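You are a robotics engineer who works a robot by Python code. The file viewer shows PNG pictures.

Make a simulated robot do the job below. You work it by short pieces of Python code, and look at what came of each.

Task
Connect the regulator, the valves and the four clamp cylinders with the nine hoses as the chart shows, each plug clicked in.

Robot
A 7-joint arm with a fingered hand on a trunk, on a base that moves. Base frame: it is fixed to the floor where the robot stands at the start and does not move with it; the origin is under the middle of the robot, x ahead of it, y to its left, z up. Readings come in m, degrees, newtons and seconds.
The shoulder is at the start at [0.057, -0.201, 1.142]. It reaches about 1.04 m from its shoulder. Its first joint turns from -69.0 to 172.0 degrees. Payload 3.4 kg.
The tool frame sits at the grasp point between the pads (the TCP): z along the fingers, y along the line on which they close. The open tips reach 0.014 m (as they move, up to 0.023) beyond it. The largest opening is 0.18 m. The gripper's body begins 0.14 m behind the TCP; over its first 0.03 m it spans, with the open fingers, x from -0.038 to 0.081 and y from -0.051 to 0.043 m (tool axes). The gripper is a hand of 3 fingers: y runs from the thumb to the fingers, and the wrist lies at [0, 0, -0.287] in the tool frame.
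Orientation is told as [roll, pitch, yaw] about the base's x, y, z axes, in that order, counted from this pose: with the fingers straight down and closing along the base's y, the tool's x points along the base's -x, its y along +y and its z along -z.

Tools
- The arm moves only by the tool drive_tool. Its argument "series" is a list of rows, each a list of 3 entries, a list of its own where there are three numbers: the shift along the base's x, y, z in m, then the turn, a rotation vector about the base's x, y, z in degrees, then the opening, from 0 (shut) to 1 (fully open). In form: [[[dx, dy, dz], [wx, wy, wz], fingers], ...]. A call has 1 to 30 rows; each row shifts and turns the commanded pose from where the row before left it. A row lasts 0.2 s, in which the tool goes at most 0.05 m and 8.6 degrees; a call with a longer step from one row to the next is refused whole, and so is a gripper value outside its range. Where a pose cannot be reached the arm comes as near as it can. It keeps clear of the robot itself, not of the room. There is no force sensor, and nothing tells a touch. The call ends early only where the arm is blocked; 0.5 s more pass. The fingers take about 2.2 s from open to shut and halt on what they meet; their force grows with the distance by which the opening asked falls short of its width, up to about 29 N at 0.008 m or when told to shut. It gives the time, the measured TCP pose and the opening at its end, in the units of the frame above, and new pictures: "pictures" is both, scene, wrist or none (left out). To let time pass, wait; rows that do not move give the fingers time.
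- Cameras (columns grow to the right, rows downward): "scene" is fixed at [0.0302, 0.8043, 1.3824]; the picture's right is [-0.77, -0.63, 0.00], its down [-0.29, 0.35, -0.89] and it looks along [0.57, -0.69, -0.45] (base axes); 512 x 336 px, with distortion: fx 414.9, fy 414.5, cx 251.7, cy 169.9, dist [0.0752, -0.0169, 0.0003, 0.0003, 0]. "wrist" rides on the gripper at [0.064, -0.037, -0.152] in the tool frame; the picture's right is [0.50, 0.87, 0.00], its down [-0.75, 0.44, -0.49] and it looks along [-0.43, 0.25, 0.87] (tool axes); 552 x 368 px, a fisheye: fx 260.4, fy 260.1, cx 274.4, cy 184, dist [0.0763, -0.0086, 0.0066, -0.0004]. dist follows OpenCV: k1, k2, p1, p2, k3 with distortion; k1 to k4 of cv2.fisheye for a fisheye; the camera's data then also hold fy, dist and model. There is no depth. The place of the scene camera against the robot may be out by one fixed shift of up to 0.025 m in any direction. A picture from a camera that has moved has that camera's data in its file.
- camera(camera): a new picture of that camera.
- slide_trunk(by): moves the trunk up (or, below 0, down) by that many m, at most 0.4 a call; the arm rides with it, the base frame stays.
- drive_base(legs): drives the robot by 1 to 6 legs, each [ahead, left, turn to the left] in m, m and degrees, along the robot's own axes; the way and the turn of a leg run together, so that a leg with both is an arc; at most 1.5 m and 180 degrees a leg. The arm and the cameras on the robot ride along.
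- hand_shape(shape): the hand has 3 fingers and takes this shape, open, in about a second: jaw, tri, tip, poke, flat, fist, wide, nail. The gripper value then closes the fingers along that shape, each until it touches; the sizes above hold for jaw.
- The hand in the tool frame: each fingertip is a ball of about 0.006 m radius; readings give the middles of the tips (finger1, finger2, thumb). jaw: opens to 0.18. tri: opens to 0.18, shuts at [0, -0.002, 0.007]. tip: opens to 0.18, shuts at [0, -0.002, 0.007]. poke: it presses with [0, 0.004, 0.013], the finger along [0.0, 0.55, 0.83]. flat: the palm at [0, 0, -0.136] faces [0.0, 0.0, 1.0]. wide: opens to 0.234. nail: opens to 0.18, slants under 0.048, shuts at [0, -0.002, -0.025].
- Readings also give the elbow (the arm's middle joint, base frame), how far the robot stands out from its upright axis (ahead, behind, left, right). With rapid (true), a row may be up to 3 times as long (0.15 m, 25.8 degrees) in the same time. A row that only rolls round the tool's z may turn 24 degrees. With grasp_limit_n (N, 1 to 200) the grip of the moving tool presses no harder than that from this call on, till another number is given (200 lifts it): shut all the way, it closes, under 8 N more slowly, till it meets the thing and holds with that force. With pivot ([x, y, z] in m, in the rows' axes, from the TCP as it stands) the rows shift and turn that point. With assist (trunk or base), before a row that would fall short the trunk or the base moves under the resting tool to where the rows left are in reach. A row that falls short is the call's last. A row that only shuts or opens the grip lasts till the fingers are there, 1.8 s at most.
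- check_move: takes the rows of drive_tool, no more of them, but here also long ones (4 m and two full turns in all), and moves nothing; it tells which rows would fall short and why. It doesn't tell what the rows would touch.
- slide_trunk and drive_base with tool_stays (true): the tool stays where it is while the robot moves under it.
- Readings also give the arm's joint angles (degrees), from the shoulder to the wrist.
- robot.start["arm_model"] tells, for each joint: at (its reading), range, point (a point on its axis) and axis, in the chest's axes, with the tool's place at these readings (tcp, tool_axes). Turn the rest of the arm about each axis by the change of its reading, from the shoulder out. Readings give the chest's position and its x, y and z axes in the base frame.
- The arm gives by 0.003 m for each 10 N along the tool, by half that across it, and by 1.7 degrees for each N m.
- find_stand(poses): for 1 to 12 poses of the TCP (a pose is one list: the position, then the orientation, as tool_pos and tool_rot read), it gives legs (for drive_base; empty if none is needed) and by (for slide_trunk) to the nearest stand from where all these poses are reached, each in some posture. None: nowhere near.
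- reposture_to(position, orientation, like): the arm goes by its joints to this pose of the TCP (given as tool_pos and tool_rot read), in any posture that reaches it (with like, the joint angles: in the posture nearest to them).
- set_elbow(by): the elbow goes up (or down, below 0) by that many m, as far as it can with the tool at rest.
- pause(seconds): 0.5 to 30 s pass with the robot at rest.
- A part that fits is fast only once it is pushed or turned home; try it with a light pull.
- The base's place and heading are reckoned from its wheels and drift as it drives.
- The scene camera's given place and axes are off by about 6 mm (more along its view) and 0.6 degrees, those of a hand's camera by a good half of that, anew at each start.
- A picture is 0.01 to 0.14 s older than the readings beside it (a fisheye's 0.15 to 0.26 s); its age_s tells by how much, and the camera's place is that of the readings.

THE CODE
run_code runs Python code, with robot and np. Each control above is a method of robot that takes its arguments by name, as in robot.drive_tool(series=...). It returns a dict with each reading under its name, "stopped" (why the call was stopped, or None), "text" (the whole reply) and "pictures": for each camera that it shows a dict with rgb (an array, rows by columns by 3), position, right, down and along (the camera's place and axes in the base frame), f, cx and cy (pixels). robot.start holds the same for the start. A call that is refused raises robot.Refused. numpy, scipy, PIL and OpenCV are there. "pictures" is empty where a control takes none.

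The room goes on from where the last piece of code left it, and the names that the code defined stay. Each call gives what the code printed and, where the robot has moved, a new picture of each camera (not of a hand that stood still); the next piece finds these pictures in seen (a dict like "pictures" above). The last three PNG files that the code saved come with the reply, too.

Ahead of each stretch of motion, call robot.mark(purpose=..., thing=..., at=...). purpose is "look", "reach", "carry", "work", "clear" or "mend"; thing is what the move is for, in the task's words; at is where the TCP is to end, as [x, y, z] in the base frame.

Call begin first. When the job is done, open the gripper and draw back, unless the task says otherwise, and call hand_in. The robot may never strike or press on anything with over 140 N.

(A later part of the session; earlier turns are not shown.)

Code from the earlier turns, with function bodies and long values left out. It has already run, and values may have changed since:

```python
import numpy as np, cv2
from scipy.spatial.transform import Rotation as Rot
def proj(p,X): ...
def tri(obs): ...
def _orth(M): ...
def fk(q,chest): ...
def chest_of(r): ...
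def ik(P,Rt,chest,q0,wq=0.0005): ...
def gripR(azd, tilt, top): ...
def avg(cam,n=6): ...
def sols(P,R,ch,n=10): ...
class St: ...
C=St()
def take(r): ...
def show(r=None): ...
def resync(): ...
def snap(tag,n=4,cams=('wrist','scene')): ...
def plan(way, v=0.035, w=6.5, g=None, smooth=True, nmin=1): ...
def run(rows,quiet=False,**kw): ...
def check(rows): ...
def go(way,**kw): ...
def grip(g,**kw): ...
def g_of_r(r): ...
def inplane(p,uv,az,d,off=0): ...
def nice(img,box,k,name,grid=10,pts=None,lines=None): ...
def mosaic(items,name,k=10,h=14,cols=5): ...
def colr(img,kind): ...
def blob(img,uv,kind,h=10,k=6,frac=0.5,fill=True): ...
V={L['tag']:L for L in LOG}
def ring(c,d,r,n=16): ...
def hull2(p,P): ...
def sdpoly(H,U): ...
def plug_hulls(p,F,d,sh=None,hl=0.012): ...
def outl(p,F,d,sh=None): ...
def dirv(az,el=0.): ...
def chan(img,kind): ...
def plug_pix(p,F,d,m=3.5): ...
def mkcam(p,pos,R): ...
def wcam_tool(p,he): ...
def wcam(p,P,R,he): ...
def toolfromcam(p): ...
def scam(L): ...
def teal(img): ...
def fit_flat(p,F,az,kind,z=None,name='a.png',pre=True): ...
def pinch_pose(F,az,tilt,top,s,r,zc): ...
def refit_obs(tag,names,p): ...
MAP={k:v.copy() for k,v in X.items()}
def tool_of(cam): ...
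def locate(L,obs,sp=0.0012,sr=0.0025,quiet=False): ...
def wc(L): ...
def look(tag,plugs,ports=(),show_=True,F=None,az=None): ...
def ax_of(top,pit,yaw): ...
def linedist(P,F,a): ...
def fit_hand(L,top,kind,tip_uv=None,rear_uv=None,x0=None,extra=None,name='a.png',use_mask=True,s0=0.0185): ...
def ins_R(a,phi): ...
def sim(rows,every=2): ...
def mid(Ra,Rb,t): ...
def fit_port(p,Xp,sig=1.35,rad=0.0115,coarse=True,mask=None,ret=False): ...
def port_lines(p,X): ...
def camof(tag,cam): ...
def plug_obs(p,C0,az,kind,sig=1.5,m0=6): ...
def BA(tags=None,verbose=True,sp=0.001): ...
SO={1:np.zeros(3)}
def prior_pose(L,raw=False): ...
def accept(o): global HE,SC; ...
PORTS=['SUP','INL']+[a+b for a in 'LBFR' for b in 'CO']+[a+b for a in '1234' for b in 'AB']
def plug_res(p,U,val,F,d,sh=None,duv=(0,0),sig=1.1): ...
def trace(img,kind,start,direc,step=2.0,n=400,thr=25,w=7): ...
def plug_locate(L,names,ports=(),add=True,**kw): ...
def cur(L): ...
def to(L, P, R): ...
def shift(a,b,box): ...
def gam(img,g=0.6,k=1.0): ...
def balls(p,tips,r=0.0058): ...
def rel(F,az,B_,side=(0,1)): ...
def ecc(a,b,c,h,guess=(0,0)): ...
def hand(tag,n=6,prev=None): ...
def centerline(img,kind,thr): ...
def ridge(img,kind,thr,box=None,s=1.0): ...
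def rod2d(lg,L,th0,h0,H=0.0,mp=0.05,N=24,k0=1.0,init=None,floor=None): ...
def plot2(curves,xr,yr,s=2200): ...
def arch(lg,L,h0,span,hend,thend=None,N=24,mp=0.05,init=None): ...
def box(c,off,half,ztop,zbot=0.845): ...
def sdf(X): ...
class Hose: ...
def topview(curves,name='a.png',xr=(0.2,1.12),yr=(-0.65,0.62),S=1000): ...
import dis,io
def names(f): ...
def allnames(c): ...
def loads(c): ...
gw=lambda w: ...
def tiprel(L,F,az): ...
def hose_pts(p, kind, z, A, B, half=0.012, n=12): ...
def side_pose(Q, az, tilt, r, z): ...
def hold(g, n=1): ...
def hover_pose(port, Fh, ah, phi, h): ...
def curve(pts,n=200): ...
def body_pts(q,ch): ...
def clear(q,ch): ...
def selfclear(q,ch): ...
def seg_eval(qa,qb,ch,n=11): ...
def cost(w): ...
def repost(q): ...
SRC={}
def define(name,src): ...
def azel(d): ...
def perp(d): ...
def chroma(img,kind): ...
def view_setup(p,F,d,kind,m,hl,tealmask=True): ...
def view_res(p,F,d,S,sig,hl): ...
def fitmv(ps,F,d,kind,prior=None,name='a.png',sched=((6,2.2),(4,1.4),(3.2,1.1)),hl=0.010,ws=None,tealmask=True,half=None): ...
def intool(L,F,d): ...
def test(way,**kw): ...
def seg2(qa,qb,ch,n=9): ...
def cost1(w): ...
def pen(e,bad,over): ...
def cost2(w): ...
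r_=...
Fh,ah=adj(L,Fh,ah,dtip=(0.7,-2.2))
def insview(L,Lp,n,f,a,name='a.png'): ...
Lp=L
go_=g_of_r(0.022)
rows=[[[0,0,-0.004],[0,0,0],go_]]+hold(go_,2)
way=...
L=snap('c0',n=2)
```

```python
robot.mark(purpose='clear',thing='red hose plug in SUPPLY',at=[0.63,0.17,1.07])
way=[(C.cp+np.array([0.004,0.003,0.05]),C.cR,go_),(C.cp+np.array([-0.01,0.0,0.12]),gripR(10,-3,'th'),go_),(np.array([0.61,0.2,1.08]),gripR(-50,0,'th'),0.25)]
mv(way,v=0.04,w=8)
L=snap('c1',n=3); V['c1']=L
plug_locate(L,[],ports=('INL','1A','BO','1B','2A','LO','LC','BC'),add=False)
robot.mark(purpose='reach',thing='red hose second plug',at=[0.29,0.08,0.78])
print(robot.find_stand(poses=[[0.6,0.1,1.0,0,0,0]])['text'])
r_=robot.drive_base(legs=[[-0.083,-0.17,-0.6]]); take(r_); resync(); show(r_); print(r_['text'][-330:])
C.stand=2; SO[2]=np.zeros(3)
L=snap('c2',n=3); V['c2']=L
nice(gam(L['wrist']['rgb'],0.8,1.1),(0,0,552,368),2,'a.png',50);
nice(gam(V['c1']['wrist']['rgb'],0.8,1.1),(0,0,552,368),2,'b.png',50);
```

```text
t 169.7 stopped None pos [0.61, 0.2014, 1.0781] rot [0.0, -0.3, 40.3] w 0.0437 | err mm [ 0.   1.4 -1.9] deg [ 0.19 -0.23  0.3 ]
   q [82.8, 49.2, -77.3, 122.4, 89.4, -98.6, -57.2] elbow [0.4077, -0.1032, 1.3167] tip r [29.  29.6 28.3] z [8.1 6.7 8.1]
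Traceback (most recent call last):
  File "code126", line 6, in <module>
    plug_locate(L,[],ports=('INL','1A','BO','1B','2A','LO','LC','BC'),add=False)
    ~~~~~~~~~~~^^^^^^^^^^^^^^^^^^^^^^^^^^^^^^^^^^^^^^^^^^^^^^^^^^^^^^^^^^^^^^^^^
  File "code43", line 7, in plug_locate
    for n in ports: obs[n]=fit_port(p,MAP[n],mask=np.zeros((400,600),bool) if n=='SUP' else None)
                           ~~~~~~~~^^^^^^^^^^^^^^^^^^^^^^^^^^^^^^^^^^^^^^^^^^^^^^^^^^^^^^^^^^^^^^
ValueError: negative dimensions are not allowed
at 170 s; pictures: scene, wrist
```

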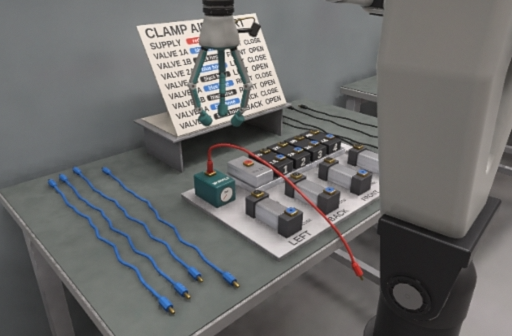

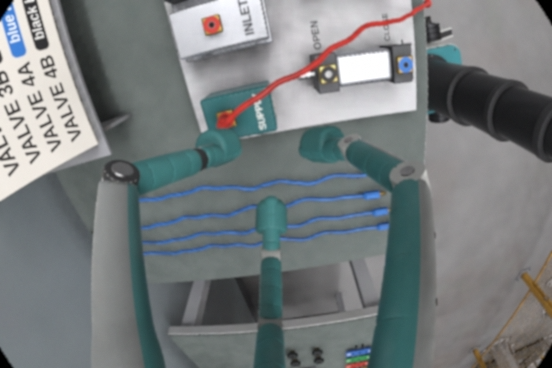

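```python
robot.mark(purpose='reach',thing='red hose second plug',at=[0.29,0.08,0.78])
r_=robot.drive_base(legs=[[-0.083,-0.17,-0.6]]); take(r_); resync(); show(r_); print(r_['text'][-330:])
C.stand=2; SO[2]=np.zeros(3)
L=snap('c2',n=3); V['c2']=L
pw=wc(L); ims=nice(gam(L['wrist']['rgb'],0.8,1.1),(0,0,552,368),2,'a.png',50,pts=[tuple(proj(pw,MAP[n])[0]) for n in PORTS])
print(PORTS); dis.dis(prior_pose)
```

```text
t 171.9 stopped None pos [0.5254, 0.0192, 1.0781] rot [0.0, -0.2, 39.4] w 0.0437 | err mm [0. 0. 0.] deg [0. 0. 0.]
   q [82.8, 49.2, -77.3, 122.3, 89.5, -98.6, -57.0] elbow [0.3219, -0.2806, 1.3153] tip r [29.  29.6 28.3] z [8.1 6.7 8.1]
 49.2, -77.3, 122.3, 89.5, -98.6, -57.0]
elbow: [0.3219, -0.2806, 1.3153]
trunk travel left (down, up): [-0.449, 0.093]
robot x, y, heading: [0.0288, 0.1873, -0.2]
stands out: [0.553, 0.288, 0.271, 0.552]
chest position: [0.0316, 0.1847, 1.3431]
chest axes: [[1.0, -0.0026, -0.0075], [0.0026, 1.0, 0.0047], [0.0074, -0.0047, 1.0]]
['SUP', 'INL', 'LC', 'LO', 'BC', 'BO', 'FC', 'FO', 'RC', 'RO', '1A', '1B', '2A', '2B', '3A', '3B', '4A', '4B']
 47           RESUME                   0

 48           LOAD_GLOBAL              1 (toolfromcam + NULL)
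              LOAD_FAST                0 (L)
              LOAD_CONST               1 ('wrist')
              BINARY_SUBSCR
              CALL                     1
              UNPACK_SEQUENCE          2
              STORE_FAST_STORE_FAST   35 (P2, R2)
              LOAD_CONST               2 (0.6)
              LOAD_FAST                2 (P2)
              BINARY_OP                5 (*)
              LOAD_CONST               3 (0.4)
              LOAD_FAST                0 (L)
              LOAD_CONST               4 ('p')
              BINARY_SUBSCR
              BINARY_OP                5 (*)
              BINARY_OP                0 (+)
              LOAD_GLOBAL              3 (_orth + NULL)
              LOAD_FAST_LOAD_FAST     48 (R2, L)
              LOAD_CONST               5 ('R')
              BINARY_SUBSCR
              BINARY_OP                0 (+)
              CALL                     1
              STORE_FAST_STORE_FAST   84 (R, P)

 49           LOAD_FAST                1 (raw)
              TO_BOOL
              POP_JUMP_IF_FALSE        3 (to L1)
              LOAD_FAST_LOAD_FAST     69 (P, R)
              BUILD_TUPLE              2
              RETURN_VALUE

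 50   L1:     LOAD_GLOBAL              4 (SO)
              LOAD_FAST                0 (L)
              LOAD_CONST               6 ('stand')
              BINARY_SUBSCR
              BINARY_SUBSCR
              STORE_FAST               6 (so)
              LOAD_GLOBAL              6 (Rot)
              LOAD_ATTR                9 (from_rotvec + NULL|self)
              LOAD_CONST               7 (0)
              LOAD_CONST               7 (0)
              LOAD_FAST                6 (so)
              LOAD_CONST               8 (2)
              BINARY_SUBSCR
              BUILD_LIST               3
              CALL                     1
              LOAD_ATTR               11 (as_matrix + NULL|self)
              CALL                     0
              STORE_FAST_LOAD_FAST   119 (Rz, Rz)
              LOAD_FAST                4 (P)
              BINARY_OP                4 (@)
              LOAD_FAST                6 (so)
              LOAD_CONST               7 (0)
              BINARY_SUBSCR
              LOAD_FAST                6 (so)
              LOAD_CONST               9 (1)
              BINARY_SUBSCR
              LOAD_CONST               7 (0)
              BUILD_LIST               3
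              BINARY_OP                0 (+)
              LOAD_FAST_LOAD_FAST    117 (Rz, R)
              BINARY_OP                4 (@)
              BUILD_TUPLE              2
              RETURN_VALUE
at 172 s; pictures: scene, wrist, a.png
```

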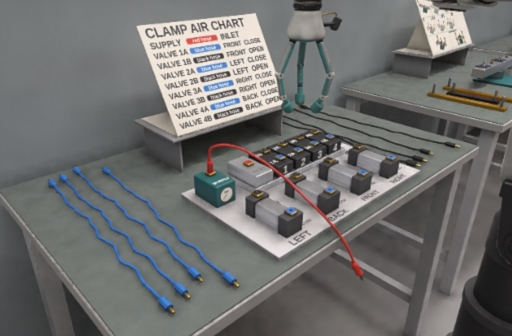

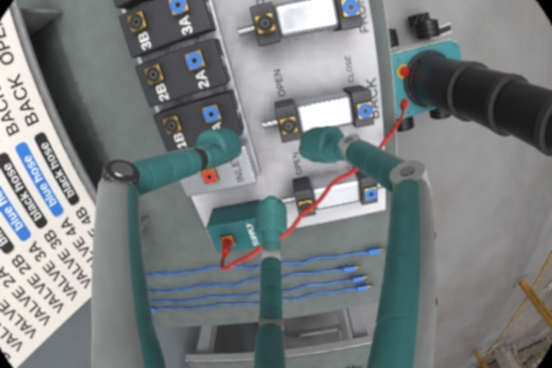

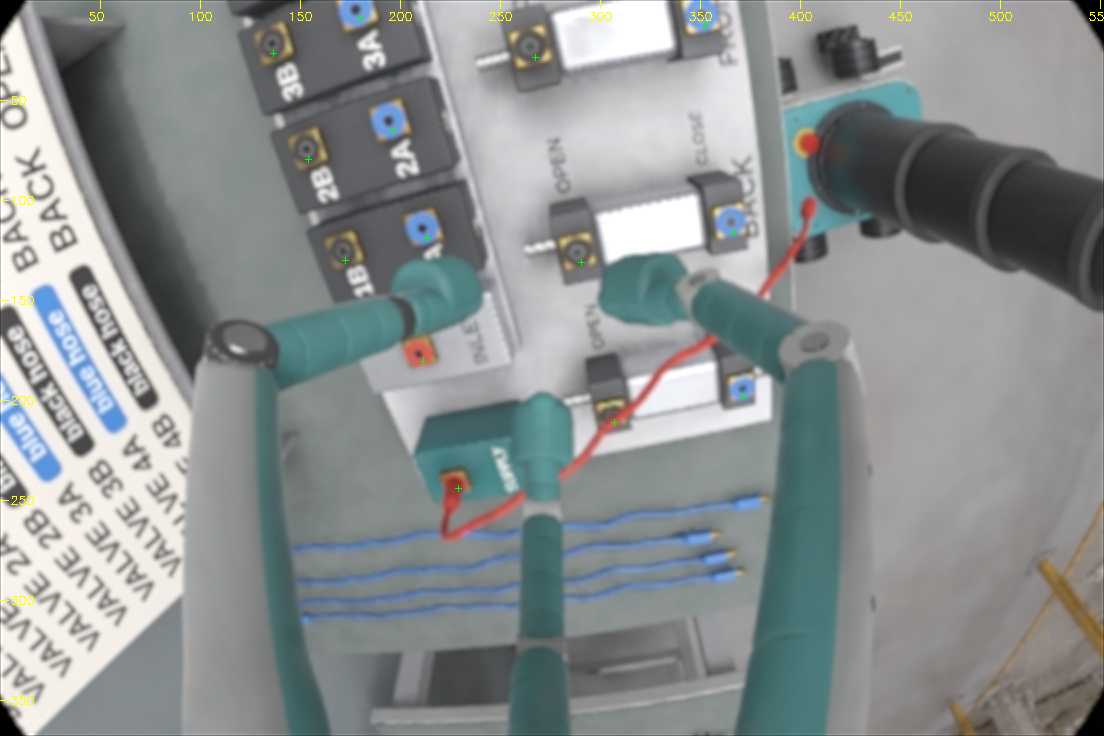

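```python
DONE={'SUP':'r'}
define('aloc','''
def aloc(L,skip=(),quiet=False,sp=0.0012,thr=1.6,two=False):
    L.pop('P',None); L.pop('Rt',None)
    for it in range(2 if two else 1):
        p=wc(L); tm=teal(p['rgb']); obs={}
        for n in PORTS:
            if n in DONE or n in skip: continue
            u=proj(p,MAP[n])[0]; v=MAP[n]-p['position']; d=np.linalg.norm(v); r=0.012*260/d
            if v@p['along']<0.3*d or -v[2]/d<0.5 or not(r+5<u[0]<547-r and r+5<u[1]<363-r): continue
            i,j,k=int(u[0]),int(u[1]),int(r)
            if tm[j-k:j+k+1,i-k:i+k+1].mean()>0.12: continue
            try: obs[n]=fit_port(p,MAP[n])
            except Exception: pass
        while len(obs)>=1:
            locate(L,obs,sp=sp,quiet=True); p=wc(L); e={n:np.linalg.norm(proj(p,MAP[n])[0]-obs[n]) for n in obs}; w=max(e,key=e.get)
            if e[w]<thr or len(obs)<=2: break
            obs.pop(w)
    if not obs: print('no ports seen'); return
    L['obs']=obs; P0_,R0_=prior_pose(L)
    if not quiet: print('located',L['P'].round(4),'vs prior',((L['P']-P0_)*1e3).round(1),{n:round(float(x),1) for n,x in e.items()})
def cmd(P,R):
    so=SO[C.stand]; Rz=Rot.from_rotvec([0,0,so[2]]).as_matrix(); return Rz.T@(np.array(P)-[so[0],so[1],0]),Rz.T@R
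''')
SO[2]=np.array([0.003,-0.005,0.0])
aloc(L,sp=0.004,two=True)
Pr,Rr=prior_pose(L,raw=True); yaw=Rot.from_matrix(L['Rt']@Rr.T).as_rotvec(); print(np.degrees(yaw))
locate(L,L['obs'],sp=0.01,sr=0.01); yaw=Rot.from_matrix(L['Rt']@Rr.T).as_rotvec(); print(np.degrees(yaw))
aloc(L,sp=0.004)
yaw=Rot.from_matrix(L['Rt']@Rr.T).as_rotvec()[2]
Rz=Rot.from_rotvec([0,0,yaw]).as_matrix(); t_=L['P']-Rz@Pr; SO[2]=np.array([t_[0],t_[1],yaw]); print(SO[2],t_)
aloc(L)
pw=wc(L); ps=scam(L)
Ft=tri([(pw,(404.5,100.5)),(ps,(360.5,276))]); Rr_=tri([(pw,(403.5,109)),(ps,(353,262))]); print(Ft,Rr_)
Fr,dr=fitmv([pw,ps],Ft[0],Ft[0]-Rr_[0],'r')
```

```text
located [0.5259 0.0263 1.078 ] vs prior [-3.2 11.9  0.3] {'INL': 0.1, 'LC': 0.1, 'BC': 0.1, 'FO': 0.1, '1A': 0.4, '1B': 0.9, '2A': 0.3}
[ 0.00353125 -0.0407954  -0.07136038]
located [0.525  0.0265 1.0781] vs reading [-0.4  7.3 -0. ] [-0.05 -0.3  -0.13] res {'INL': [0.2, -0.2], 'LC': [-0.0, 0.1], 'BC': [-0.1, 0.0], 'FO': [-0.1, -0.0], '1A': [0.4, 0.0], '1B': [-0.7, 0.2], '2A': [0.2, -0.1]}
[-0.04928029 -0.30394081 -0.13334494]
located [0.5245 0.0198 1.0782] vs prior [-4.6  5.4  0.5] {'LC': 0.4, 'LO': 0.5, '1B': 1.6, '2A': 0.2, '3B': 0.7}
[-0.00167632  0.00181113 -0.00273966] [-0.00167632  0.00181113  0.00046834]
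located [0.5257 0.026  1.0781] vs prior [1.2 6.2 0.4] {'INL': 0.3, 'LC': 0.1, 'BC': 0.1, 'FO': 0.1, '1B': 0.9, '2A': 0.3}
(array([0.29173122, 0.1186862 , 0.76166862]), [array([ 0.2, -0.2]), array([-0.3,  0. ])]) (array([0.31023782, 0.12297855, 0.79242453]), [array([ 0.1, -0.1]), array([-0.1,  0. ])])
F [0.2947 0.1185 0.7665] az,el [-169.8  -56.8] sd mm [0.4 0.5 0.6] deg [2.  1.3] rms 0.14
at 172 s; pictures: a.png
```

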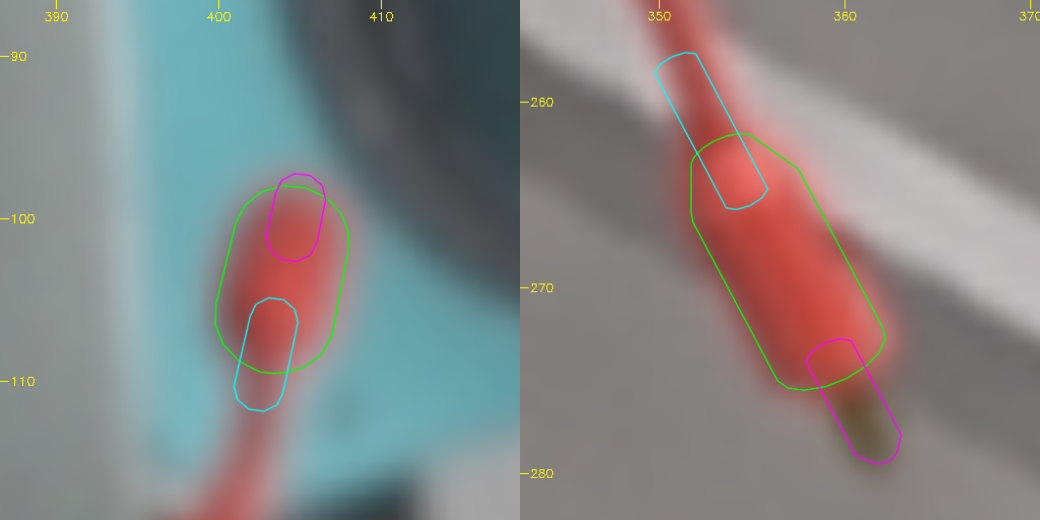

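```python
SO[2]=np.array([0,0,-0.0015]); Rz=Rot.from_rotvec([0,0,SO[2][2]]).as_matrix(); t_=np.array([0.5256,0.0262,1.078])-Rz@Pr; SO[2][:2]=t_[:2]; print(SO[2])
aloc(L); pw=wc(L)
Fr,dr=fitmv([pw,ps],Fr,dr,'r',name=None)
define('fing','''
def fing_pts(P,R,r):
    out=[]
    for a in (30,150,-90):
        e=np.array([np.cos(np.radians(a)),np.sin(np.radians(a)),0]); z=np.array([0,0,1.])
        K=[(r,0.007,0.006),(r+0.028,-0.022,0.008),(0.056+0.55*(r-0.012),-0.073,0.009),(0.035,-0.14,0.009)]
        for (r0,z0,t0),(r1,z1,t1) in zip(K[:-1],K[1:]):
            for t in np.linspace(0,1,6): out.append(np.r_[P+R@(e*(r0+(r1-r0)*t)+z*(z0+(z1-z0)*t)),t0+(t1-t0)*t])
    return np.array(out)
def fclear(P,R,r):
    A=fing_pts(P,R,r); d=sdf(A[:,:3]); d=d[0] if isinstance(d,tuple) else d; return float((d-A[:,3]).min())
''')
for el in (-72,-78,-82,-86,-90):
    z_=dirv(azel(dr)[0],el); R_=frame_top(z_,dr); P_=encl_pose(Fr,dr,R_,0.0115); print(el,round(fclear(P_,R_,0.019)*1e3,1),round(fclear(P_-z_*0.03,R_,0.019)*1e3,1))
```

```text
[-0.00053219  0.00755965 -0.0015    ]
located [0.5258 0.0266 1.0787] vs prior [0.2 0.4 0.9] {'INL': 0.4, 'LC': 0.2, 'BC': 0.2, 'BO': 0.2, 'FO': 0.3, '1A': 0.6, '1B': 0.6, '2A': 0.6, '2B': 0.7, '3B': 0.7}
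F [0.2945 0.1186 0.7665] az,el [-170.9  -56.5] sd mm [0.3 0.4 0.5] deg [1.7 1.1] rms 0.16
-72 -17.7 -11.5
-78 -11.7 -5.6
-82 -7.5 -1.7
-86 -3.1 3.1
-90 1.5 7.7
at 172 s; pictures: none, as the robot has not moved
```

```python
for el in (-76,-80,-84,-88):
    z_=dirv(-175,el); R_=frame_top(z_,dirv(172.5)); P_=encl_pose(Fr,dr,R_,0.0115); print(el,round(np.degrees(np.arccos(z_@dr))),round(fclear(P_,R_,0.018)*1e3,1),round(fclear(P_-z_*0.03,R_,0.018)*1e3,1))
z_=dirv(-175,-83); Rg=frame_top(z_,dirv(172.5)); Pg=encl_pose(Fr,dr,Rg,0.0115)
way=[cmd([0.42,0.07,1.03],gripR(-120,3,'th'))+(0.18,),cmd(Pg+[0.0,0,0.12],Rg)+(g_of_r(0.019),),cmd(Pg-z_*0.035+[-0.003,0,0],Rg)+(g_of_r(0.019),)]
test(way,v=0.04,w=8)
mv(way,v=0.04,w=8,settle=2,lim=18)
L=snap('c3',n=3); V['c3']=L
aloc(L)
Fr2,dr2=fitmv([wc(L),scam(L),ps],Fr,dr,'r')
```

```text
-76 20 -4.6 0.0
-80 24 0.6 5.2
-84 27 6.5 10.9
-88 31 12.4 16.8
0 [0.52 0.02 1.07] [ 82.  49. -78. 123.  89. -98. -52.] e 0.0 0.0 dq 5 clear 0.142 [ 0.32 -0.29  1.31]
4 [0.47 0.04 1.05] [ 80.  49. -79. 131.  87. -99. -14.] e 0.0 0.0 dq 10 clear 0.121 [ 0.32 -0.28  1.3 ]
8 [0.43 0.06 1.03] [ 78.  47. -81. 137.  85. -99.  25.] e 0.0 0.0 dq 10 clear 0.099 [ 0.33 -0.28  1.28]
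12 [0.37 0.08 0.98] [ 71.  45. -85. 141.  79. -98.  62.] e 0.0 0.0 dq 9 clear 0.050 [ 0.33 -0.27  1.25]
16 [0.32 0.11 0.92] [ 61.  43. -89. 143.  68. -96.  97.] e 0.0 0.0 dq 9 clear 0.037 [ 0.31 -0.25  1.19]
20 [0.3  0.11 0.82] [ 51.  41. -97. 134.  53. -89. 103.] e 0.0 0.0 dq 3 clear -0.014 [ 0.28 -0.25  1.14]
t 176.7 stopped None pos [0.3018, 0.1138, 0.8163] rot [-7.1, -1.2, -97.4] w 0.0265 | err mm [-1.4  0.8 -1. ] deg [0.35 0.22 0.01]
   q [50.1, 41.7, -96.7, 135.0, 52.1, -88.5, 102.9] elbow [0.2818, -0.241, 1.1402] tip r [20.6 19.4 18.8] z [6.4 6.9 6.7]
no ports seen
F [0.2922 0.1236 0.7688] az,el [-171.4  -59.5] sd mm [0.1 0.2 0.6] deg [0.8 0.9] rms 0.21
at 177 s; pictures: scene, wrist, a.png
```

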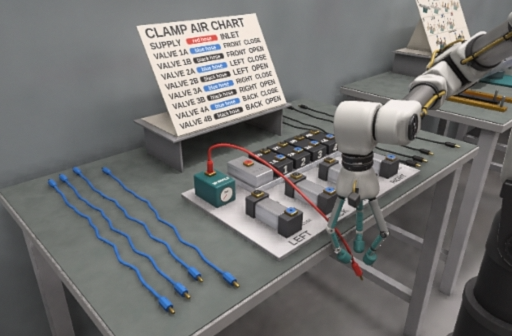

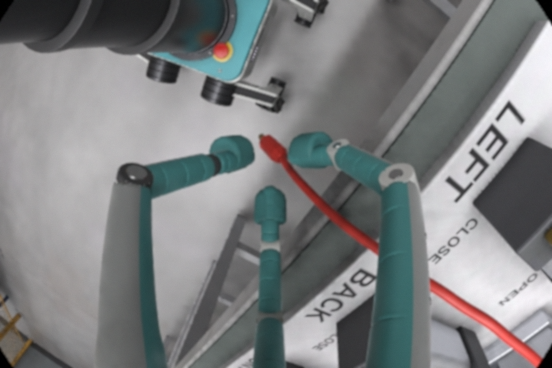

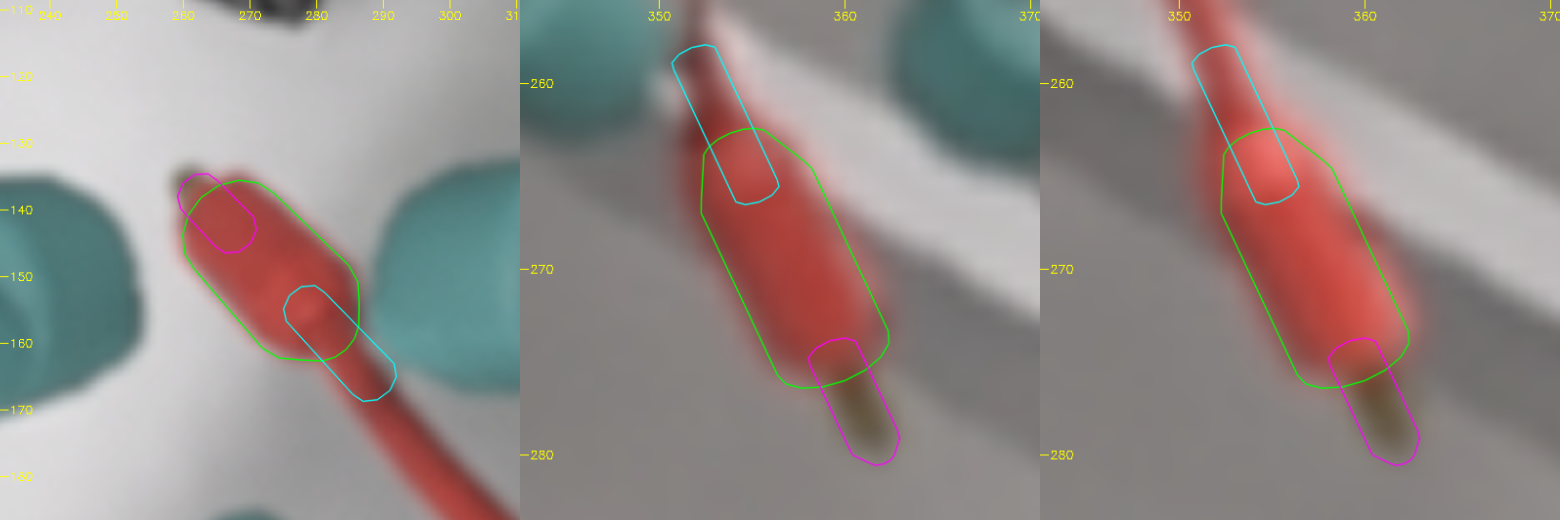

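```python
Pt,Rt=cur(L)
Pg=encl_pose(Fr2,dr2,Rt,0.0115); print(fclear(Pg,Rt,0.019), (Pg-Pt)*1e3)
Pc,Rc=to(L,Pg,Rt)
rows=plan([(Pc,Rc)],v=0.012,nmin=3)+hold(g_of_r(0.019),1)+hold(gw(0.018),1)+hold(gw(0.013),2)+hold(0.0,4)
run(rows,grasp_limit_n=18)
L=snap('c4',n=3); V['c4']=L; print(C.tips*1e3)
define('ovl','''
def ovl(L,cands,name='a.png',scene=True):
    p=wc(L); Pt,Rt=cur(L); g=gam(p['rgb'],0.7,1.2); box=(246,132,298,202)
    ims=[nice(g,box,9,None,10)]+[nice(g,box,9,None,10,lines=outl(p,Pt+Rt@f,Rt@a)) for f,a in cands]
    if scene and 'scene' in L:
        ps=scam(L); f,a=cands[0]; c=proj(ps,Pt+Rt@f)[0].astype(int)
        ims.append(nice(gam(ps['rgb'],0.8,1.1),(c[0]-14,c[1]-21,c[0]+14,c[1]+14),18,None,0,lines=outl(ps,Pt+Rt@f,Rt@a)))
    Image.fromarray(np.hstack(ims)).save(name)
def fa(L,s,pit,yaw,top='th'):
    a=ax_of(top,pit,yaw); return L['tips'].mean(0)*[0.5,0.5,0]+[0,0,0.006]+a*s*1e-3,a
''')
ovl(L,[fa(L,11.5,20,5),fa(L,11.5,13,5)])
```

```text
0.008806255972218369 [ -3.14982293   2.94968355 -30.53188912]
t 180.5 stopped None pos [0.2973, 0.1164, 0.7883] rot [-7.0, -1.1, -97.4] w 0.0164 | err mm [-2.7  0.5  1.5] deg [0.44 0.11 0.01]
   q [47.5, 40.9, -98.2, 131.7, 48.6, -86.2, 101.9] elbow [0.2734, -0.2375, 1.1291] tip r [10.8 12.4  5.7] z [6.6 4.6 3.9]
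[[ 10.    4.    6.6]
 [-11.3   5.2   4.6]
 [ -0.2  -5.7   3.9]]
at 180 s; pictures: scene, wrist, a.png
```

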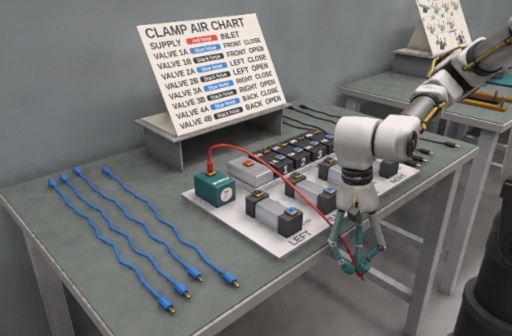

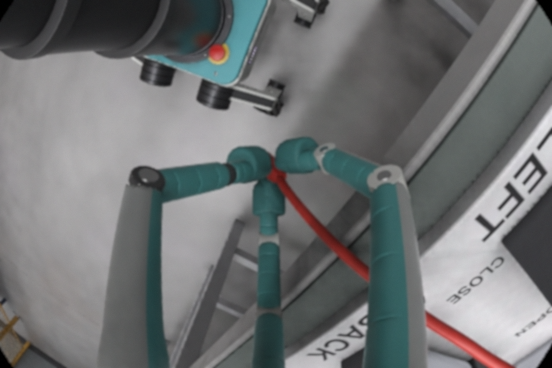

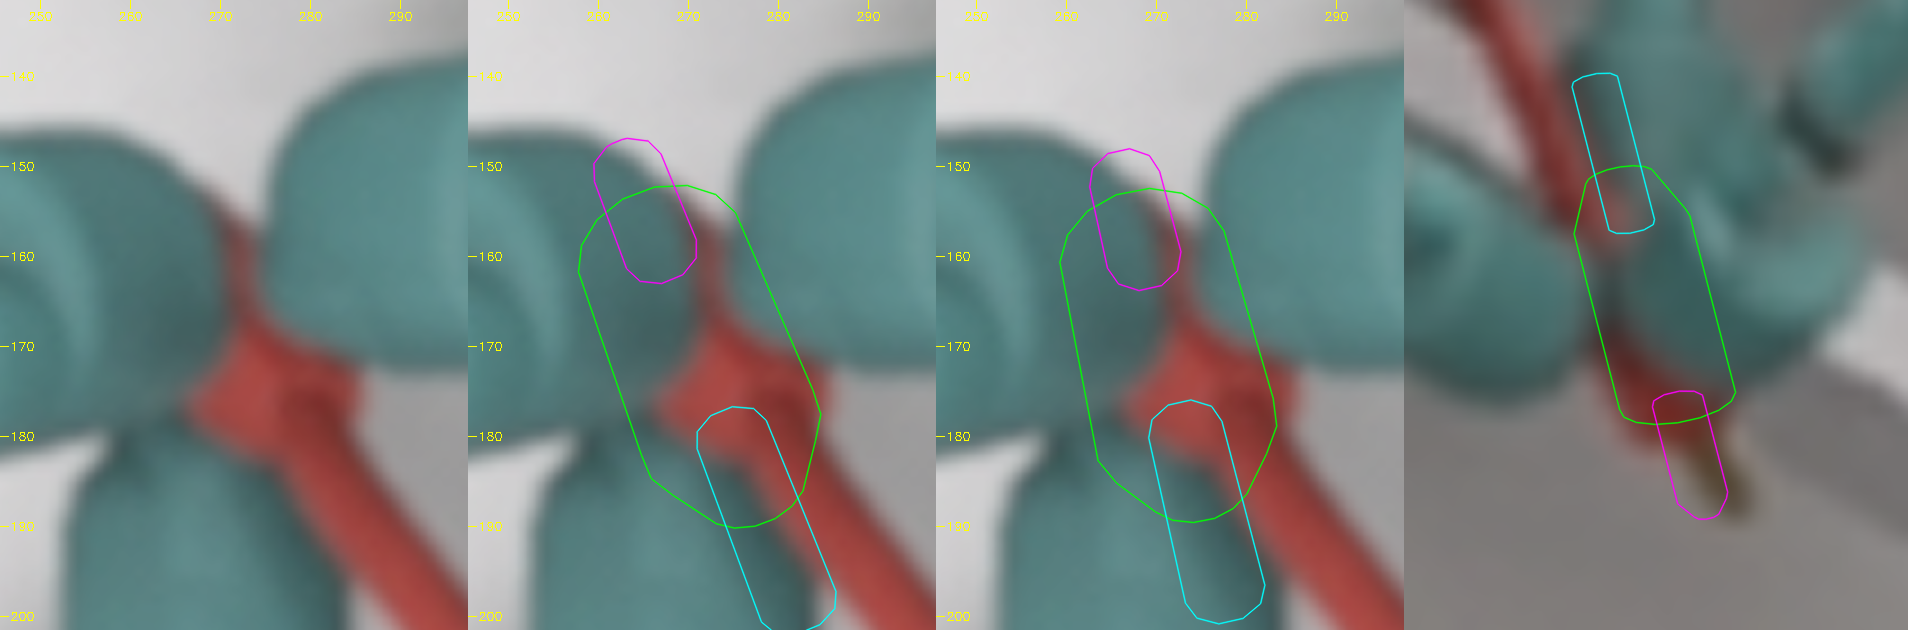

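```python
robot.mark(purpose='mend',thing='red hose second plug',at=C.cp.round(3).tolist())
run(hold(g_of_r(0.018),4))
robot.camera(camera='wrist')
L=snap('c5',n=3); V['c5']=L; print(C.tips*1e3)
Fr3,dr3=fitmv([wc(L),scam(L)],Fr2,dr2,'r')
intool(L,Fr3,dr3);
```

```text
t 182.0 stopped None pos [0.2972, 0.1164, 0.7883] rot [-7.0, -1.1, -97.4] w 0.0245 | err mm [-2.8  0.5  1.5] deg [0.44 0.11 0.01]
   q [47.5, 40.9, -98.2, 131.7, 48.6, -86.2, 101.9] elbow [0.2734, -0.2375, 1.1291] tip r [17.5 18.6 18.1] z [6.4 7.5 7.4]
[[ 15.    9.1   6.4]
 [-16.3   8.9   7.5]
 [  0.  -18.1   7.4]]
F [0.2906 0.1224 0.7617] az,el [-174.7  -59.2] sd mm [0.1 0.4 0.9] deg [0.8 0.9] rms 0.21
in tool: s 21.7 off [1.3 6.1] alpha 23.8 dir -104
at 182 s; pictures: scene, wrist, a.png
```

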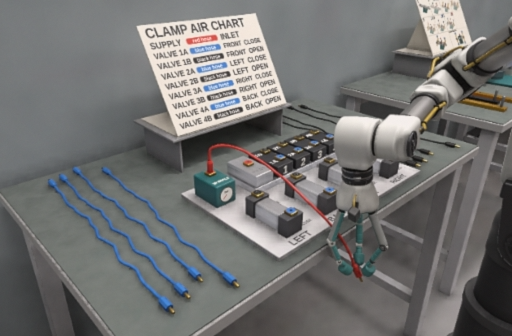

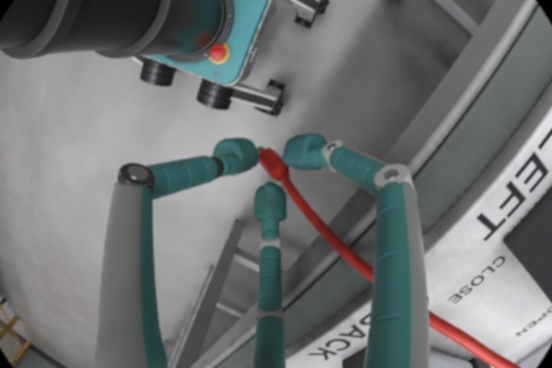

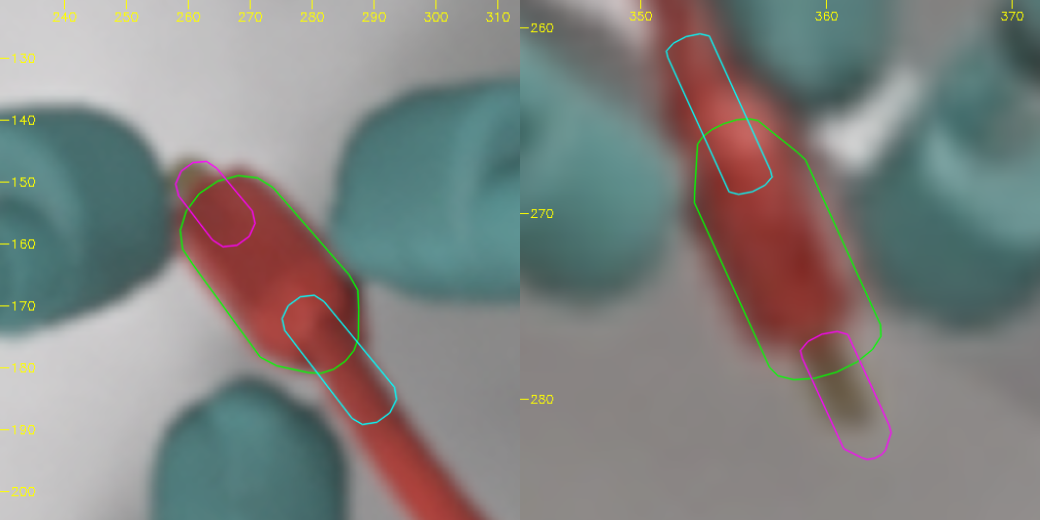

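```python
src=SRC['fitmv']
src=src.replace("def view_res(p,F,d,S,sig,hl):\n    U,v,y=S; H=plug_hulls(p,F,d,hl=hl)","def view_res(p,F,d,S,sig,hl,ka=0.0):\n    U,v,y=S; H=plug_hulls(p,F,d,sh=dict(SH,a=0.0064*(1+ka)),hl=hl)")
src=src.replace("r=[view_res(p,F_,d_,S,sig,hl)*w*0.35 for p,S,w in zip(ps,Ss,ws) if len(S[0])>8]","r=[view_res(p,F_,d_,S,sig*p.get('blur',1),hl,ka)*w*0.35 for p,S,w,ka in zip(ps,Ss,ws,x[5:]) if len(S[0])>8]")
src=src.replace("r.append(x*[0.03,0.03,0.03,1,1])","r.append(x*([0.03,0.03,0.03,1,1]+[6]*len(ps)))")
src=src.replace("gn(fun,np.zeros(5),[0.1,0.1,0.1,0.006,0.006])","gn(fun,np.zeros(5+len(ps)),[0.1,0.1,0.1,0.006,0.006]+[0.01]*len(ps))")
src=src.replace("np.degrees(sd[3:]).round(1),","np.degrees(sd[3:5]).round(1),'rad',(6.4*(1+r.x[5:])).round(1),")
define('fitmv',src)
Fr3,dr3=fitmv([wc(L),scam(L)],Fr2,dr2,'r',ws=[0.6,1.3],hl=0.006)
intool(L,Fr3,dr3);
Fr4,dr4=fitmv([wc(V['c3']),scam(V['c3'])],Fr2,dr2,'r',ws=[0.6,1.3],hl=0.006,name=None)
Fr5,dr5=fitmv([wc(V['c2']),scam(V['c2'])],Fr2,dr2,'r',hl=0.006,name=None)
Pt,Rt=cur(L); T_=Pt+L['tips']@Rt.T; ps=scam(L)
nice(gam(ps['rgb'],0.8,1.1),(325,235,390,290),14,'b.png',10,lines=balls(ps,T_)+outl(ps,Fr3,dr3)); print(Pt,C.cp,C.p)
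```

```text
F [0.2921 0.1227 0.7641] az,el [-167.4  -62.7] sd mm [0.2 0.4 0.8] deg [1. 1.] rad [6.2 5.6] rms 0.17
in tool: s 18.4 off [2.2 4.6] alpha 20.4 dir -114
F [0.2914 0.1245 0.7703] az,el [-176.3  -54.2] sd mm [0.2 0.3 0.6] deg [1.4 1.6] rad [6.  6.3] rms 0.13
F [0.2946 0.1185 0.7667] az,el [-170.   -55.6] sd mm [0.4 0.4 0.6] deg [2.2 1.5] rad [5.8 6.7] rms 0.13
[0.29648256 0.12337106 0.78809811] [0.300021 0.115914 0.786758] [0.2972 0.1164 0.7883]
at 182 s; pictures: a.png, b.png
```

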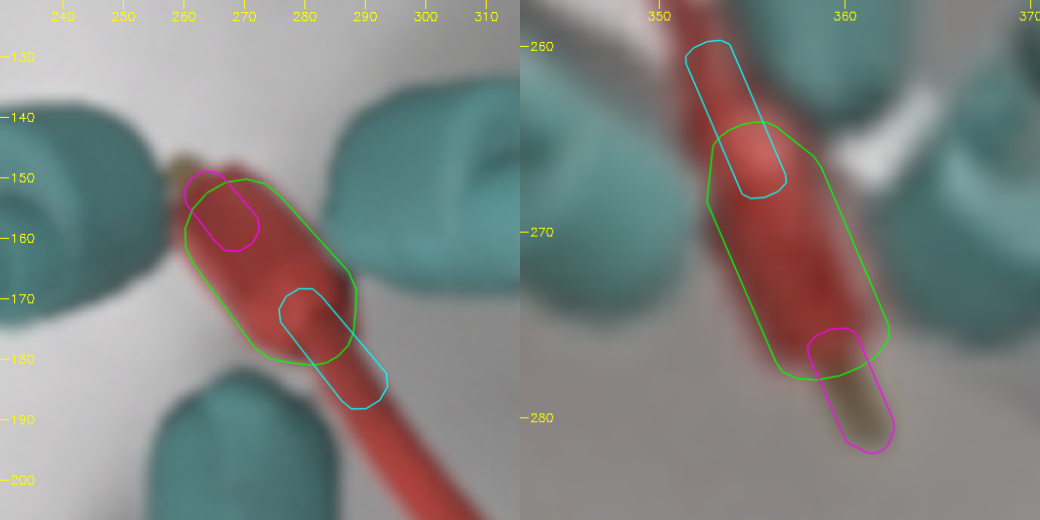

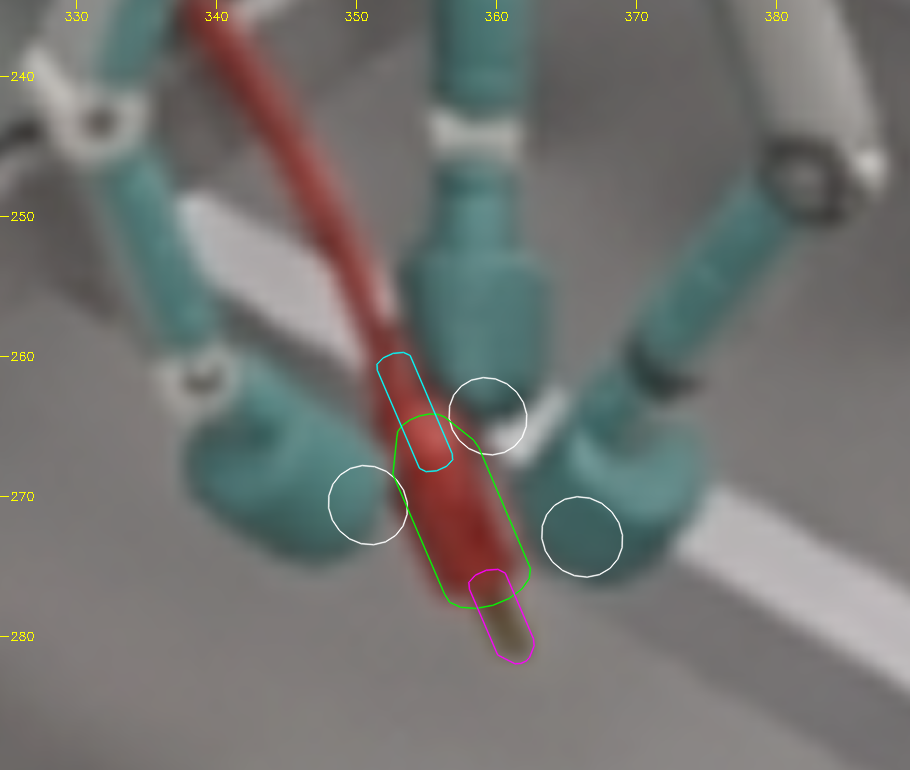

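```python
define('caps','''
CAP=dict(Rc=0.0097,Lc=0.019,Lk=0.004,Rt=0.0055,Rl=0.0048,Ld=0.040,th0=44.0,dth=0.05,Lm=0.053,ph0=17.0,dph=0.1,z0=0.007)
_c=np.c_[np.cos(np.linspace(0,6.2832,14,endpoint=False)),np.sin(np.linspace(0,6.2832,14,endpoint=False))]
def ring(c,u,r):
    a,b=perp(u); return c+r*(_c[:,:1]*a+_c[:,1:]*b)
def cap_sets(r,K=None,tips=None):
    K=K or CAP; out=[]
    for i,a in enumerate((30,150,-90)):
        e=np.array([np.cos(np.radians(a)),np.sin(np.radians(a)),0]); z=np.array([0,0,1.]); T=e*r+z*K['z0'] if tips is None else tips[i]
        th=np.radians(K['th0']+K['dth']*(r*1e3-15)); u=z*np.cos(th)-e*np.sin(th); J=T-u*K['Ld']
        ph=np.radians(K['ph0']+K['dph']*(r*1e3-15)); w=z*np.cos(ph)-e*np.sin(ph)
        cap=np.vstack([ring(T-u*K['Lc'],u,K['Rc']),ring(T-u*K['Lk'],u,K['Rc']),ring(T+u*K['Rt']*0.55,u,K['Rt']*0.95),[T+u*K['Rt']]])
        out+=[cap,np.vstack([ring(J+u*0.005,u,K['Rl']),ring(T-u*K['Lc'],u,K['Rl'])]),np.vstack([ring(J-w*0.006,w,K['Rl']*1.1),ring(J-w*0.035,w,K['Rl']*1.15)])]
    return out
def hull2(U):
    return U[cv2.convexHull(U.astype(np.float32),returnPoints=False)[:,0]]
def cap_hulls(p,P,R,r,K=None,tips=None): return [hull2(proj(p,P+S@R.T)) for S in cap_sets(r,K,tips)]
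def tealness(img):
    I=img.astype(np.float32); return np.clip(((np.minimum(I[...,1],I[...,2])-I[...,0])/(I.sum(2)+30)*3-0.05)/0.25,0,1)
def cap_pix(p,H,m):
    A=np.vstack(H); h_,w_=p['rgb'].shape[:2]
    x0,y0=np.maximum(np.floor(A.min(0)-m),0).astype(int); x1,y1=np.minimum(np.ceil(A.max(0)+m),[w_-1,h_-1]).astype(int)
    X,Y=np.meshgrid(np.arange(x0,x1+1),np.arange(y0,y1+1)); U=np.c_[X.ravel(),Y.ravel()].astype(float)
    sd=np.array([sdp(h,U) for h in H]); near=np.minimum(sd[0::3].min(0),sd[1::3].min(0)); k=(near<m)&(sd.min(0)>-m)
    I=p['rgb'].astype(np.float32); hot=cv2.dilate(((I[...,0]>I[...,1]*1.25+8)|(I[...,2]>I[...,1]*1.25+8)).astype(np.uint8),np.ones((3,3),np.uint8))>0
    k&=~hot[U[:,1].astype(int),U[:,0].astype(int)]; U=U[k]
    return U,tealness(p['rgb'])[U[:,1].astype(int),U[:,0].astype(int)]
def cap_res(H,U,v,d=(0,0),sig=0.9):
    sd=np.min([sdp(h,U-d) for h in H],0); return 0.5-0.5*erf(sd/(sig*1.4142))-v
def cap_shift(L,r=None,tips=None,show=None):
    p=scam(L); P,R=cur(L); r=r or 0.006+0.09*L.get('g',C.g); H=cap_hulls(p,P,R,r,tips=tips); d=np.zeros(2)
    for m,sig in ((4,1.6),(2.5,0.9)):
        U,v=cap_pix(p,[h+d for h in H],m); o=gn(lambda x:cap_res(H,U,v,x,sig),d,[0.05,0.05]); d=o.x
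    if show:
        c=proj(p,P)[0].astype(int); nice(gam(p['rgb'],0.8,1.1),(c[0]-30,c[1]-32,c[0]+30,c[1]+18),12,show,10,lines=[(np.vstack([h,h[:1]])+d,(255,255,0)) for h in H])
    return d,float(np.std(o.fun))
def scam2(L,**kw):
    d,e=cap_shift(L,**kw); p=dict(scam(L)); print('cap shift',d.round(2),'rms %.2f'%e); p['cx']+=d[0]; p['cy']+=d[1]; return p
''')
VS=[('c5',0.018),('c3',0.019),('c1',0.0285),('c0',0.022),('b4',None)][:4]
keys=['Rc','Lc','Lk','Rt','Rl','th0','Ld']; st=[1e-4,2e-4,2e-4,1e-4,1e-4,0.3,3e-4]
for it in range(2):
    Sw=[];Ss=[]
    for t_,r_ in VS:
        L_=V[t_]; P_,R_=cur(L_)
        if t_ in('c5','c3'): Sw.append((wc(L_),P_,R_,r_)+cap_pix(wc(L_),cap_hulls(wc(L_),P_,R_,r_),4))
        if t_ in('c5','c3','c1'):
            d_,_=cap_shift(L_,r_); Ss.append((scam(L_),P_,R_,r_)+cap_pix(scam(L_),[h+d_ for h in cap_hulls(scam(L_),P_,R_,r_)],2.5)+(d_,))
    def fun(x):
        K=dict(CAP,**dict(zip(keys,x[:7])))
        return np.concatenate([cap_res(cap_hulls(p,P_,R_,r_,K),U,v,x[7:9],1.2)*0.5 for p,P_,R_,r_,U,v in Sw]+[cap_res(cap_hulls(p,P_,R_,r_,K),U,v,x[9+2*i:11+2*i]) for i,(p,P_,R_,r_,U,v,d_) in enumerate(Ss)])
    o=gn(fun,np.r_[[CAP[k] for k in keys],0,0,np.concatenate([s_[-1] for s_ in Ss])],st+[0.05]*(2+2*len(Ss)),n=8)
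    CAP.update(dict(zip(keys,o.x[:7]))); print(o.x.round(4),np.std(o.fun))
print(cap_shift(V['c5'],0.018,show='a.png'),cap_shift(V['c1'],0.0285,show='b.png'))
p=wc(V['c5']); nice(gam(p['rgb'],0.8,1.1),(190,120,360,260),5,'c.png',20,lines=[(np.vstack([h,h[:1]]),(255,255,0)) for h in cap_hulls(p,*cur(V['c5']),0.018)]);
```

```text
[ 1.06000e-02  2.50000e-02  7.20000e-03  8.00000e-04  5.00000e-03
  2.99596e+01  4.34000e-02 -7.33400e-01 -5.94720e+00 -1.46880e+00
  1.05200e+00 -5.72200e-01  7.70100e-01  4.16800e-01  4.26220e+00] 0.18955303602648046
[ 1.07000e-02  2.54000e-02  8.00000e-03 -5.20000e-03  5.00000e-03
  2.70028e+01  4.33000e-02 -5.73400e-01 -5.71380e+00 -1.51850e+00
  1.36080e+00 -6.06200e-01  1.06890e+00  4.33100e-01  4.80480e+00] 0.18967300093455008
(array([-1.54467322,  1.36372416]), 0.2897083666480883) (array([0.41757331, 4.77463054]), 0.3105047833355322)
at 182 s; pictures: a.png, b.png, c.png
```

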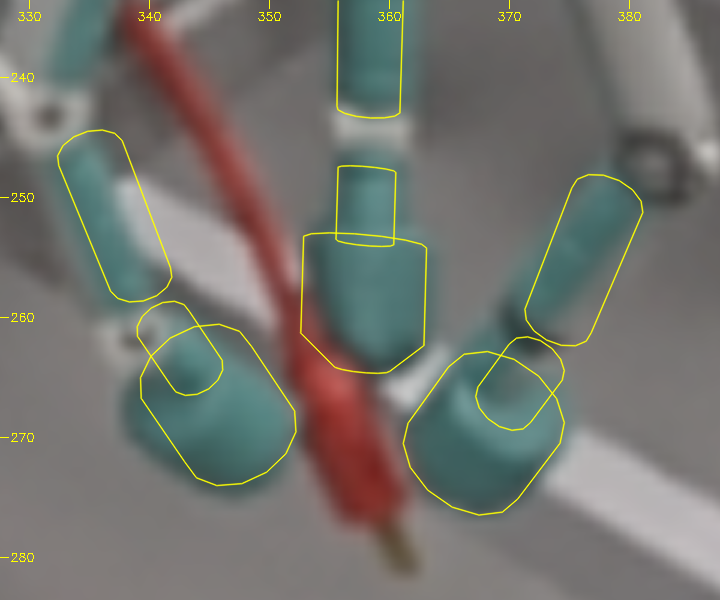

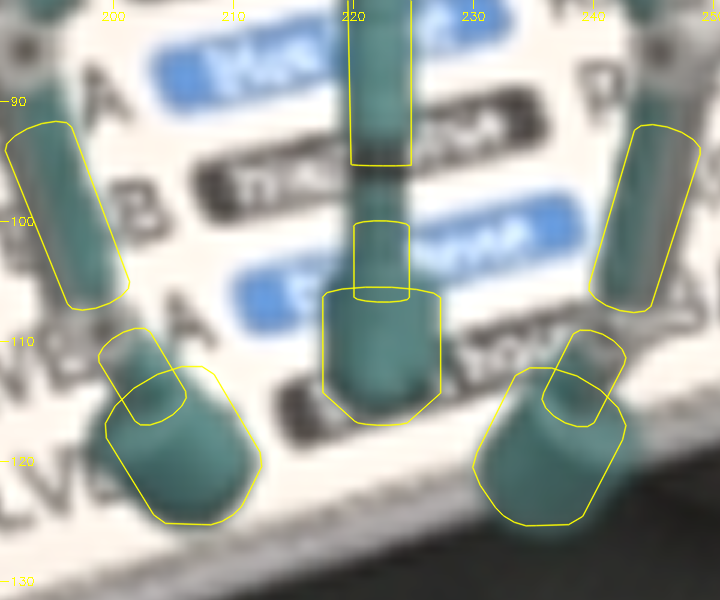

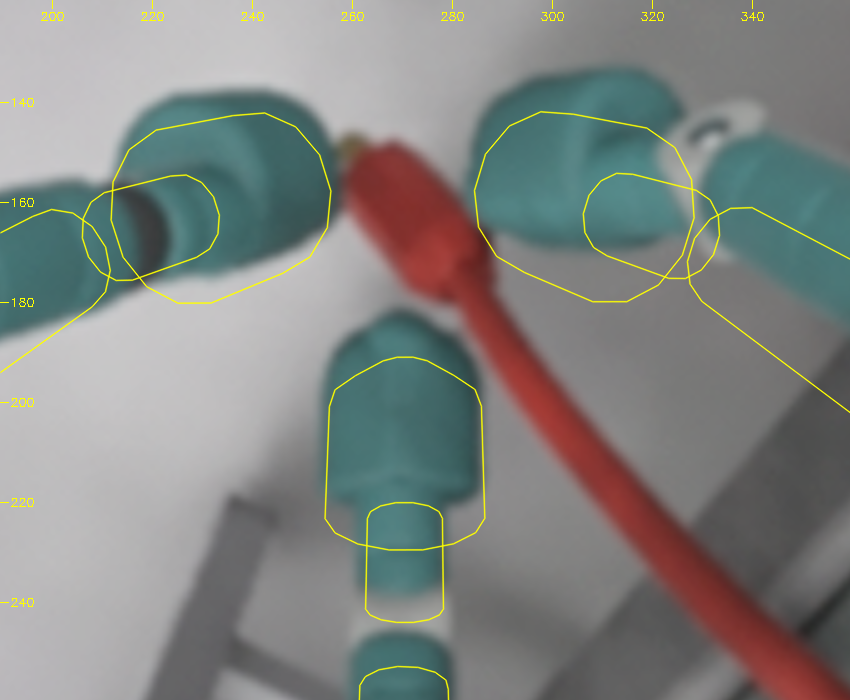

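```python
src=SRC['caps']
src=src.replace("CAP=dict(Rc=0.0097,Lc=0.019,Lk=0.004,Rt=0.0055,Rl=0.0048,Ld=0.040,th0=44.0,dth=0.05,Lm=0.053,ph0=17.0,dph=0.1,z0=0.007)","CAP=dict(Rc=0.0103,Lc=0.019,Lk=0.002,Rt=0.006,Rl=0.005,Ld=0.036,th0=44.0,dth=0.05,Lm=0.053,ph0=20.0,dph=0.1,z0=0.007,Co=0.003,Lo=0.0,Lk2=-0.003,R2=0.007)")
src=src.replace("J=T-u*K['Ld']","n=z*np.sin(th)+e*np.cos(th); J=T-u*K['Ld']+n*K['Lo']; T2=T+n*K['Co']")
src=src.replace("cap=np.vstack([ring(T-u*K['Lc'],u,K['Rc']),ring(T-u*K['Lk'],u,K['Rc']),ring(T+u*K['Rt']*0.55,u,K['Rt']*0.95),[T+u*K['Rt']]])","cap=np.vstack([ring(T2-u*K['Lc'],u,K['Rc']),ring(T2-u*K['Lk'],u,K['Rc']),ring(T2-u*K['Lk2'],u,K['R2']),ring(T,u,0.0058),ring(T+u*0.004,u,0.0042),[T+u*K['Rt']]])")
src=src.replace("ring(T-u*K['Lc'],u,K['Rl'])])","ring(T-u*K['Lc']+n*K['Lo'],u,K['Rl'])])")
src=src.replace("near=np.minimum(sd[0::3].min(0),sd[1::3].min(0)); k=(near<m)&(sd.min(0)>-m)","near=sd[0::3].min(0); k=(near<m)&(sd.min(0)>-m)&(sd[2::3].min(0)>m*0.7)")
define('caps',src)
keys=['Rc','Lc','Lk','Rl','th0','Co','Lo','Lk2','R2']; st=[1e-4,2e-4,2e-4,1e-4,0.3,1e-4,1e-4,1e-4,1e-4]; nk=len(keys)
VS=[('c5',0.018),('c3',0.019),('c1',0.0285),('c2',0.0285),('c0',0.022)]
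for it in range(3):
    Sw=[];Ss=[]
    for t_,r_ in VS:
        L_=V[t_]; P_,R_=cur(L_)
        if t_ in('c5','c3'): Sw.append((wc(L_),P_,R_,r_)+cap_pix(wc(L_),cap_hulls(wc(L_),P_,R_,r_),5))
        if t_ in('c5','c3','c1','c2'):
            d_,_=cap_shift(L_,r_); Ss.append((scam(L_),P_,R_,r_)+cap_pix(scam(L_),[h+d_ for h in cap_hulls(scam(L_),P_,R_,r_)],2.5)+(d_,))
    def fun(x):
        K=dict(CAP,**dict(zip(keys,x[:nk])))
        return np.concatenate([cap_res(cap_hulls(p,P_,R_,r_,K),U,v,(0,0),1.2)*0.6 for p,P_,R_,r_,U,v in Sw]+[cap_res(cap_hulls(p,P_,R_,r_,K),U,v,x[nk+2*i:nk+2+2*i]) for i,(p,P_,R_,r_,U,v,d_) in enumerate(Ss)])
    o=gn(fun,np.r_[[CAP[k] for k in keys],np.concatenate([s_[-1] for s_ in Ss])],st+[0.05]*(2*len(Ss)),n=6)
    CAP.update(dict(zip(keys,o.x[:nk]))); print({k:round(float(CAP[k]),4) for k in keys},o.x[nk:].round(2),np.std(o.fun))
print(cap_shift(V['c5'],0.018,show='a.png'),cap_shift(V['c2'],0.0285,show='b.png'))
p=wc(V['c5']); nice(gam(p['rgb'],0.8,1.1),(190,120,360,260),4,'c.png',20,lines=[(np.vstack([h,h[:1]]),(255,255,0)) for h in cap_hulls(p,*cur(V['c5']),0.018)]);
```

```text
{'Rc': 0.0111, 'Lc': 0.0185, 'Lk': 0.0033, 'Rl': 0.0049, 'th0': 38.1788, 'Co': 0.0042, 'Lo': -0.002, 'Lk2': 0.0003, 'R2': 0.0104} [-1.61 -2.56 -0.87 -2.64  0.26  0.41  0.57  0.19] 0.19664805096609453
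{'Rc': 0.0111, 'Lc': 0.0184, 'Lk': 0.0031, 'Rl': 0.0047, 'th0': 37.776, 'Co': 0.0042, 'Lo': -0.003, 'Lk2': 0.0003, 'R2': 0.0103} [-1.67 -2.5  -0.87 -2.64  0.24  0.4   0.58  0.25] 0.1958964311112971
{'Rc': 0.0111, 'Lc': 0.0184, 'Lk': 0.003, 'Rl': 0.0047, 'th0': 37.6165, 'Co': 0.0043, 'Lo': -0.0031, 'Lk2': 0.0003, 'R2': 0.0103} [-1.66 -2.49 -0.88 -2.64  0.24  0.4   0.59  0.26] 0.19566846818712533
(array([-1.68015575, -2.43389758]), 0.2624046896190752) (array([0.58756773, 0.26133636]), 0.1532782517004926)
at 182 s; pictures: a.png, b.png, c.png
```

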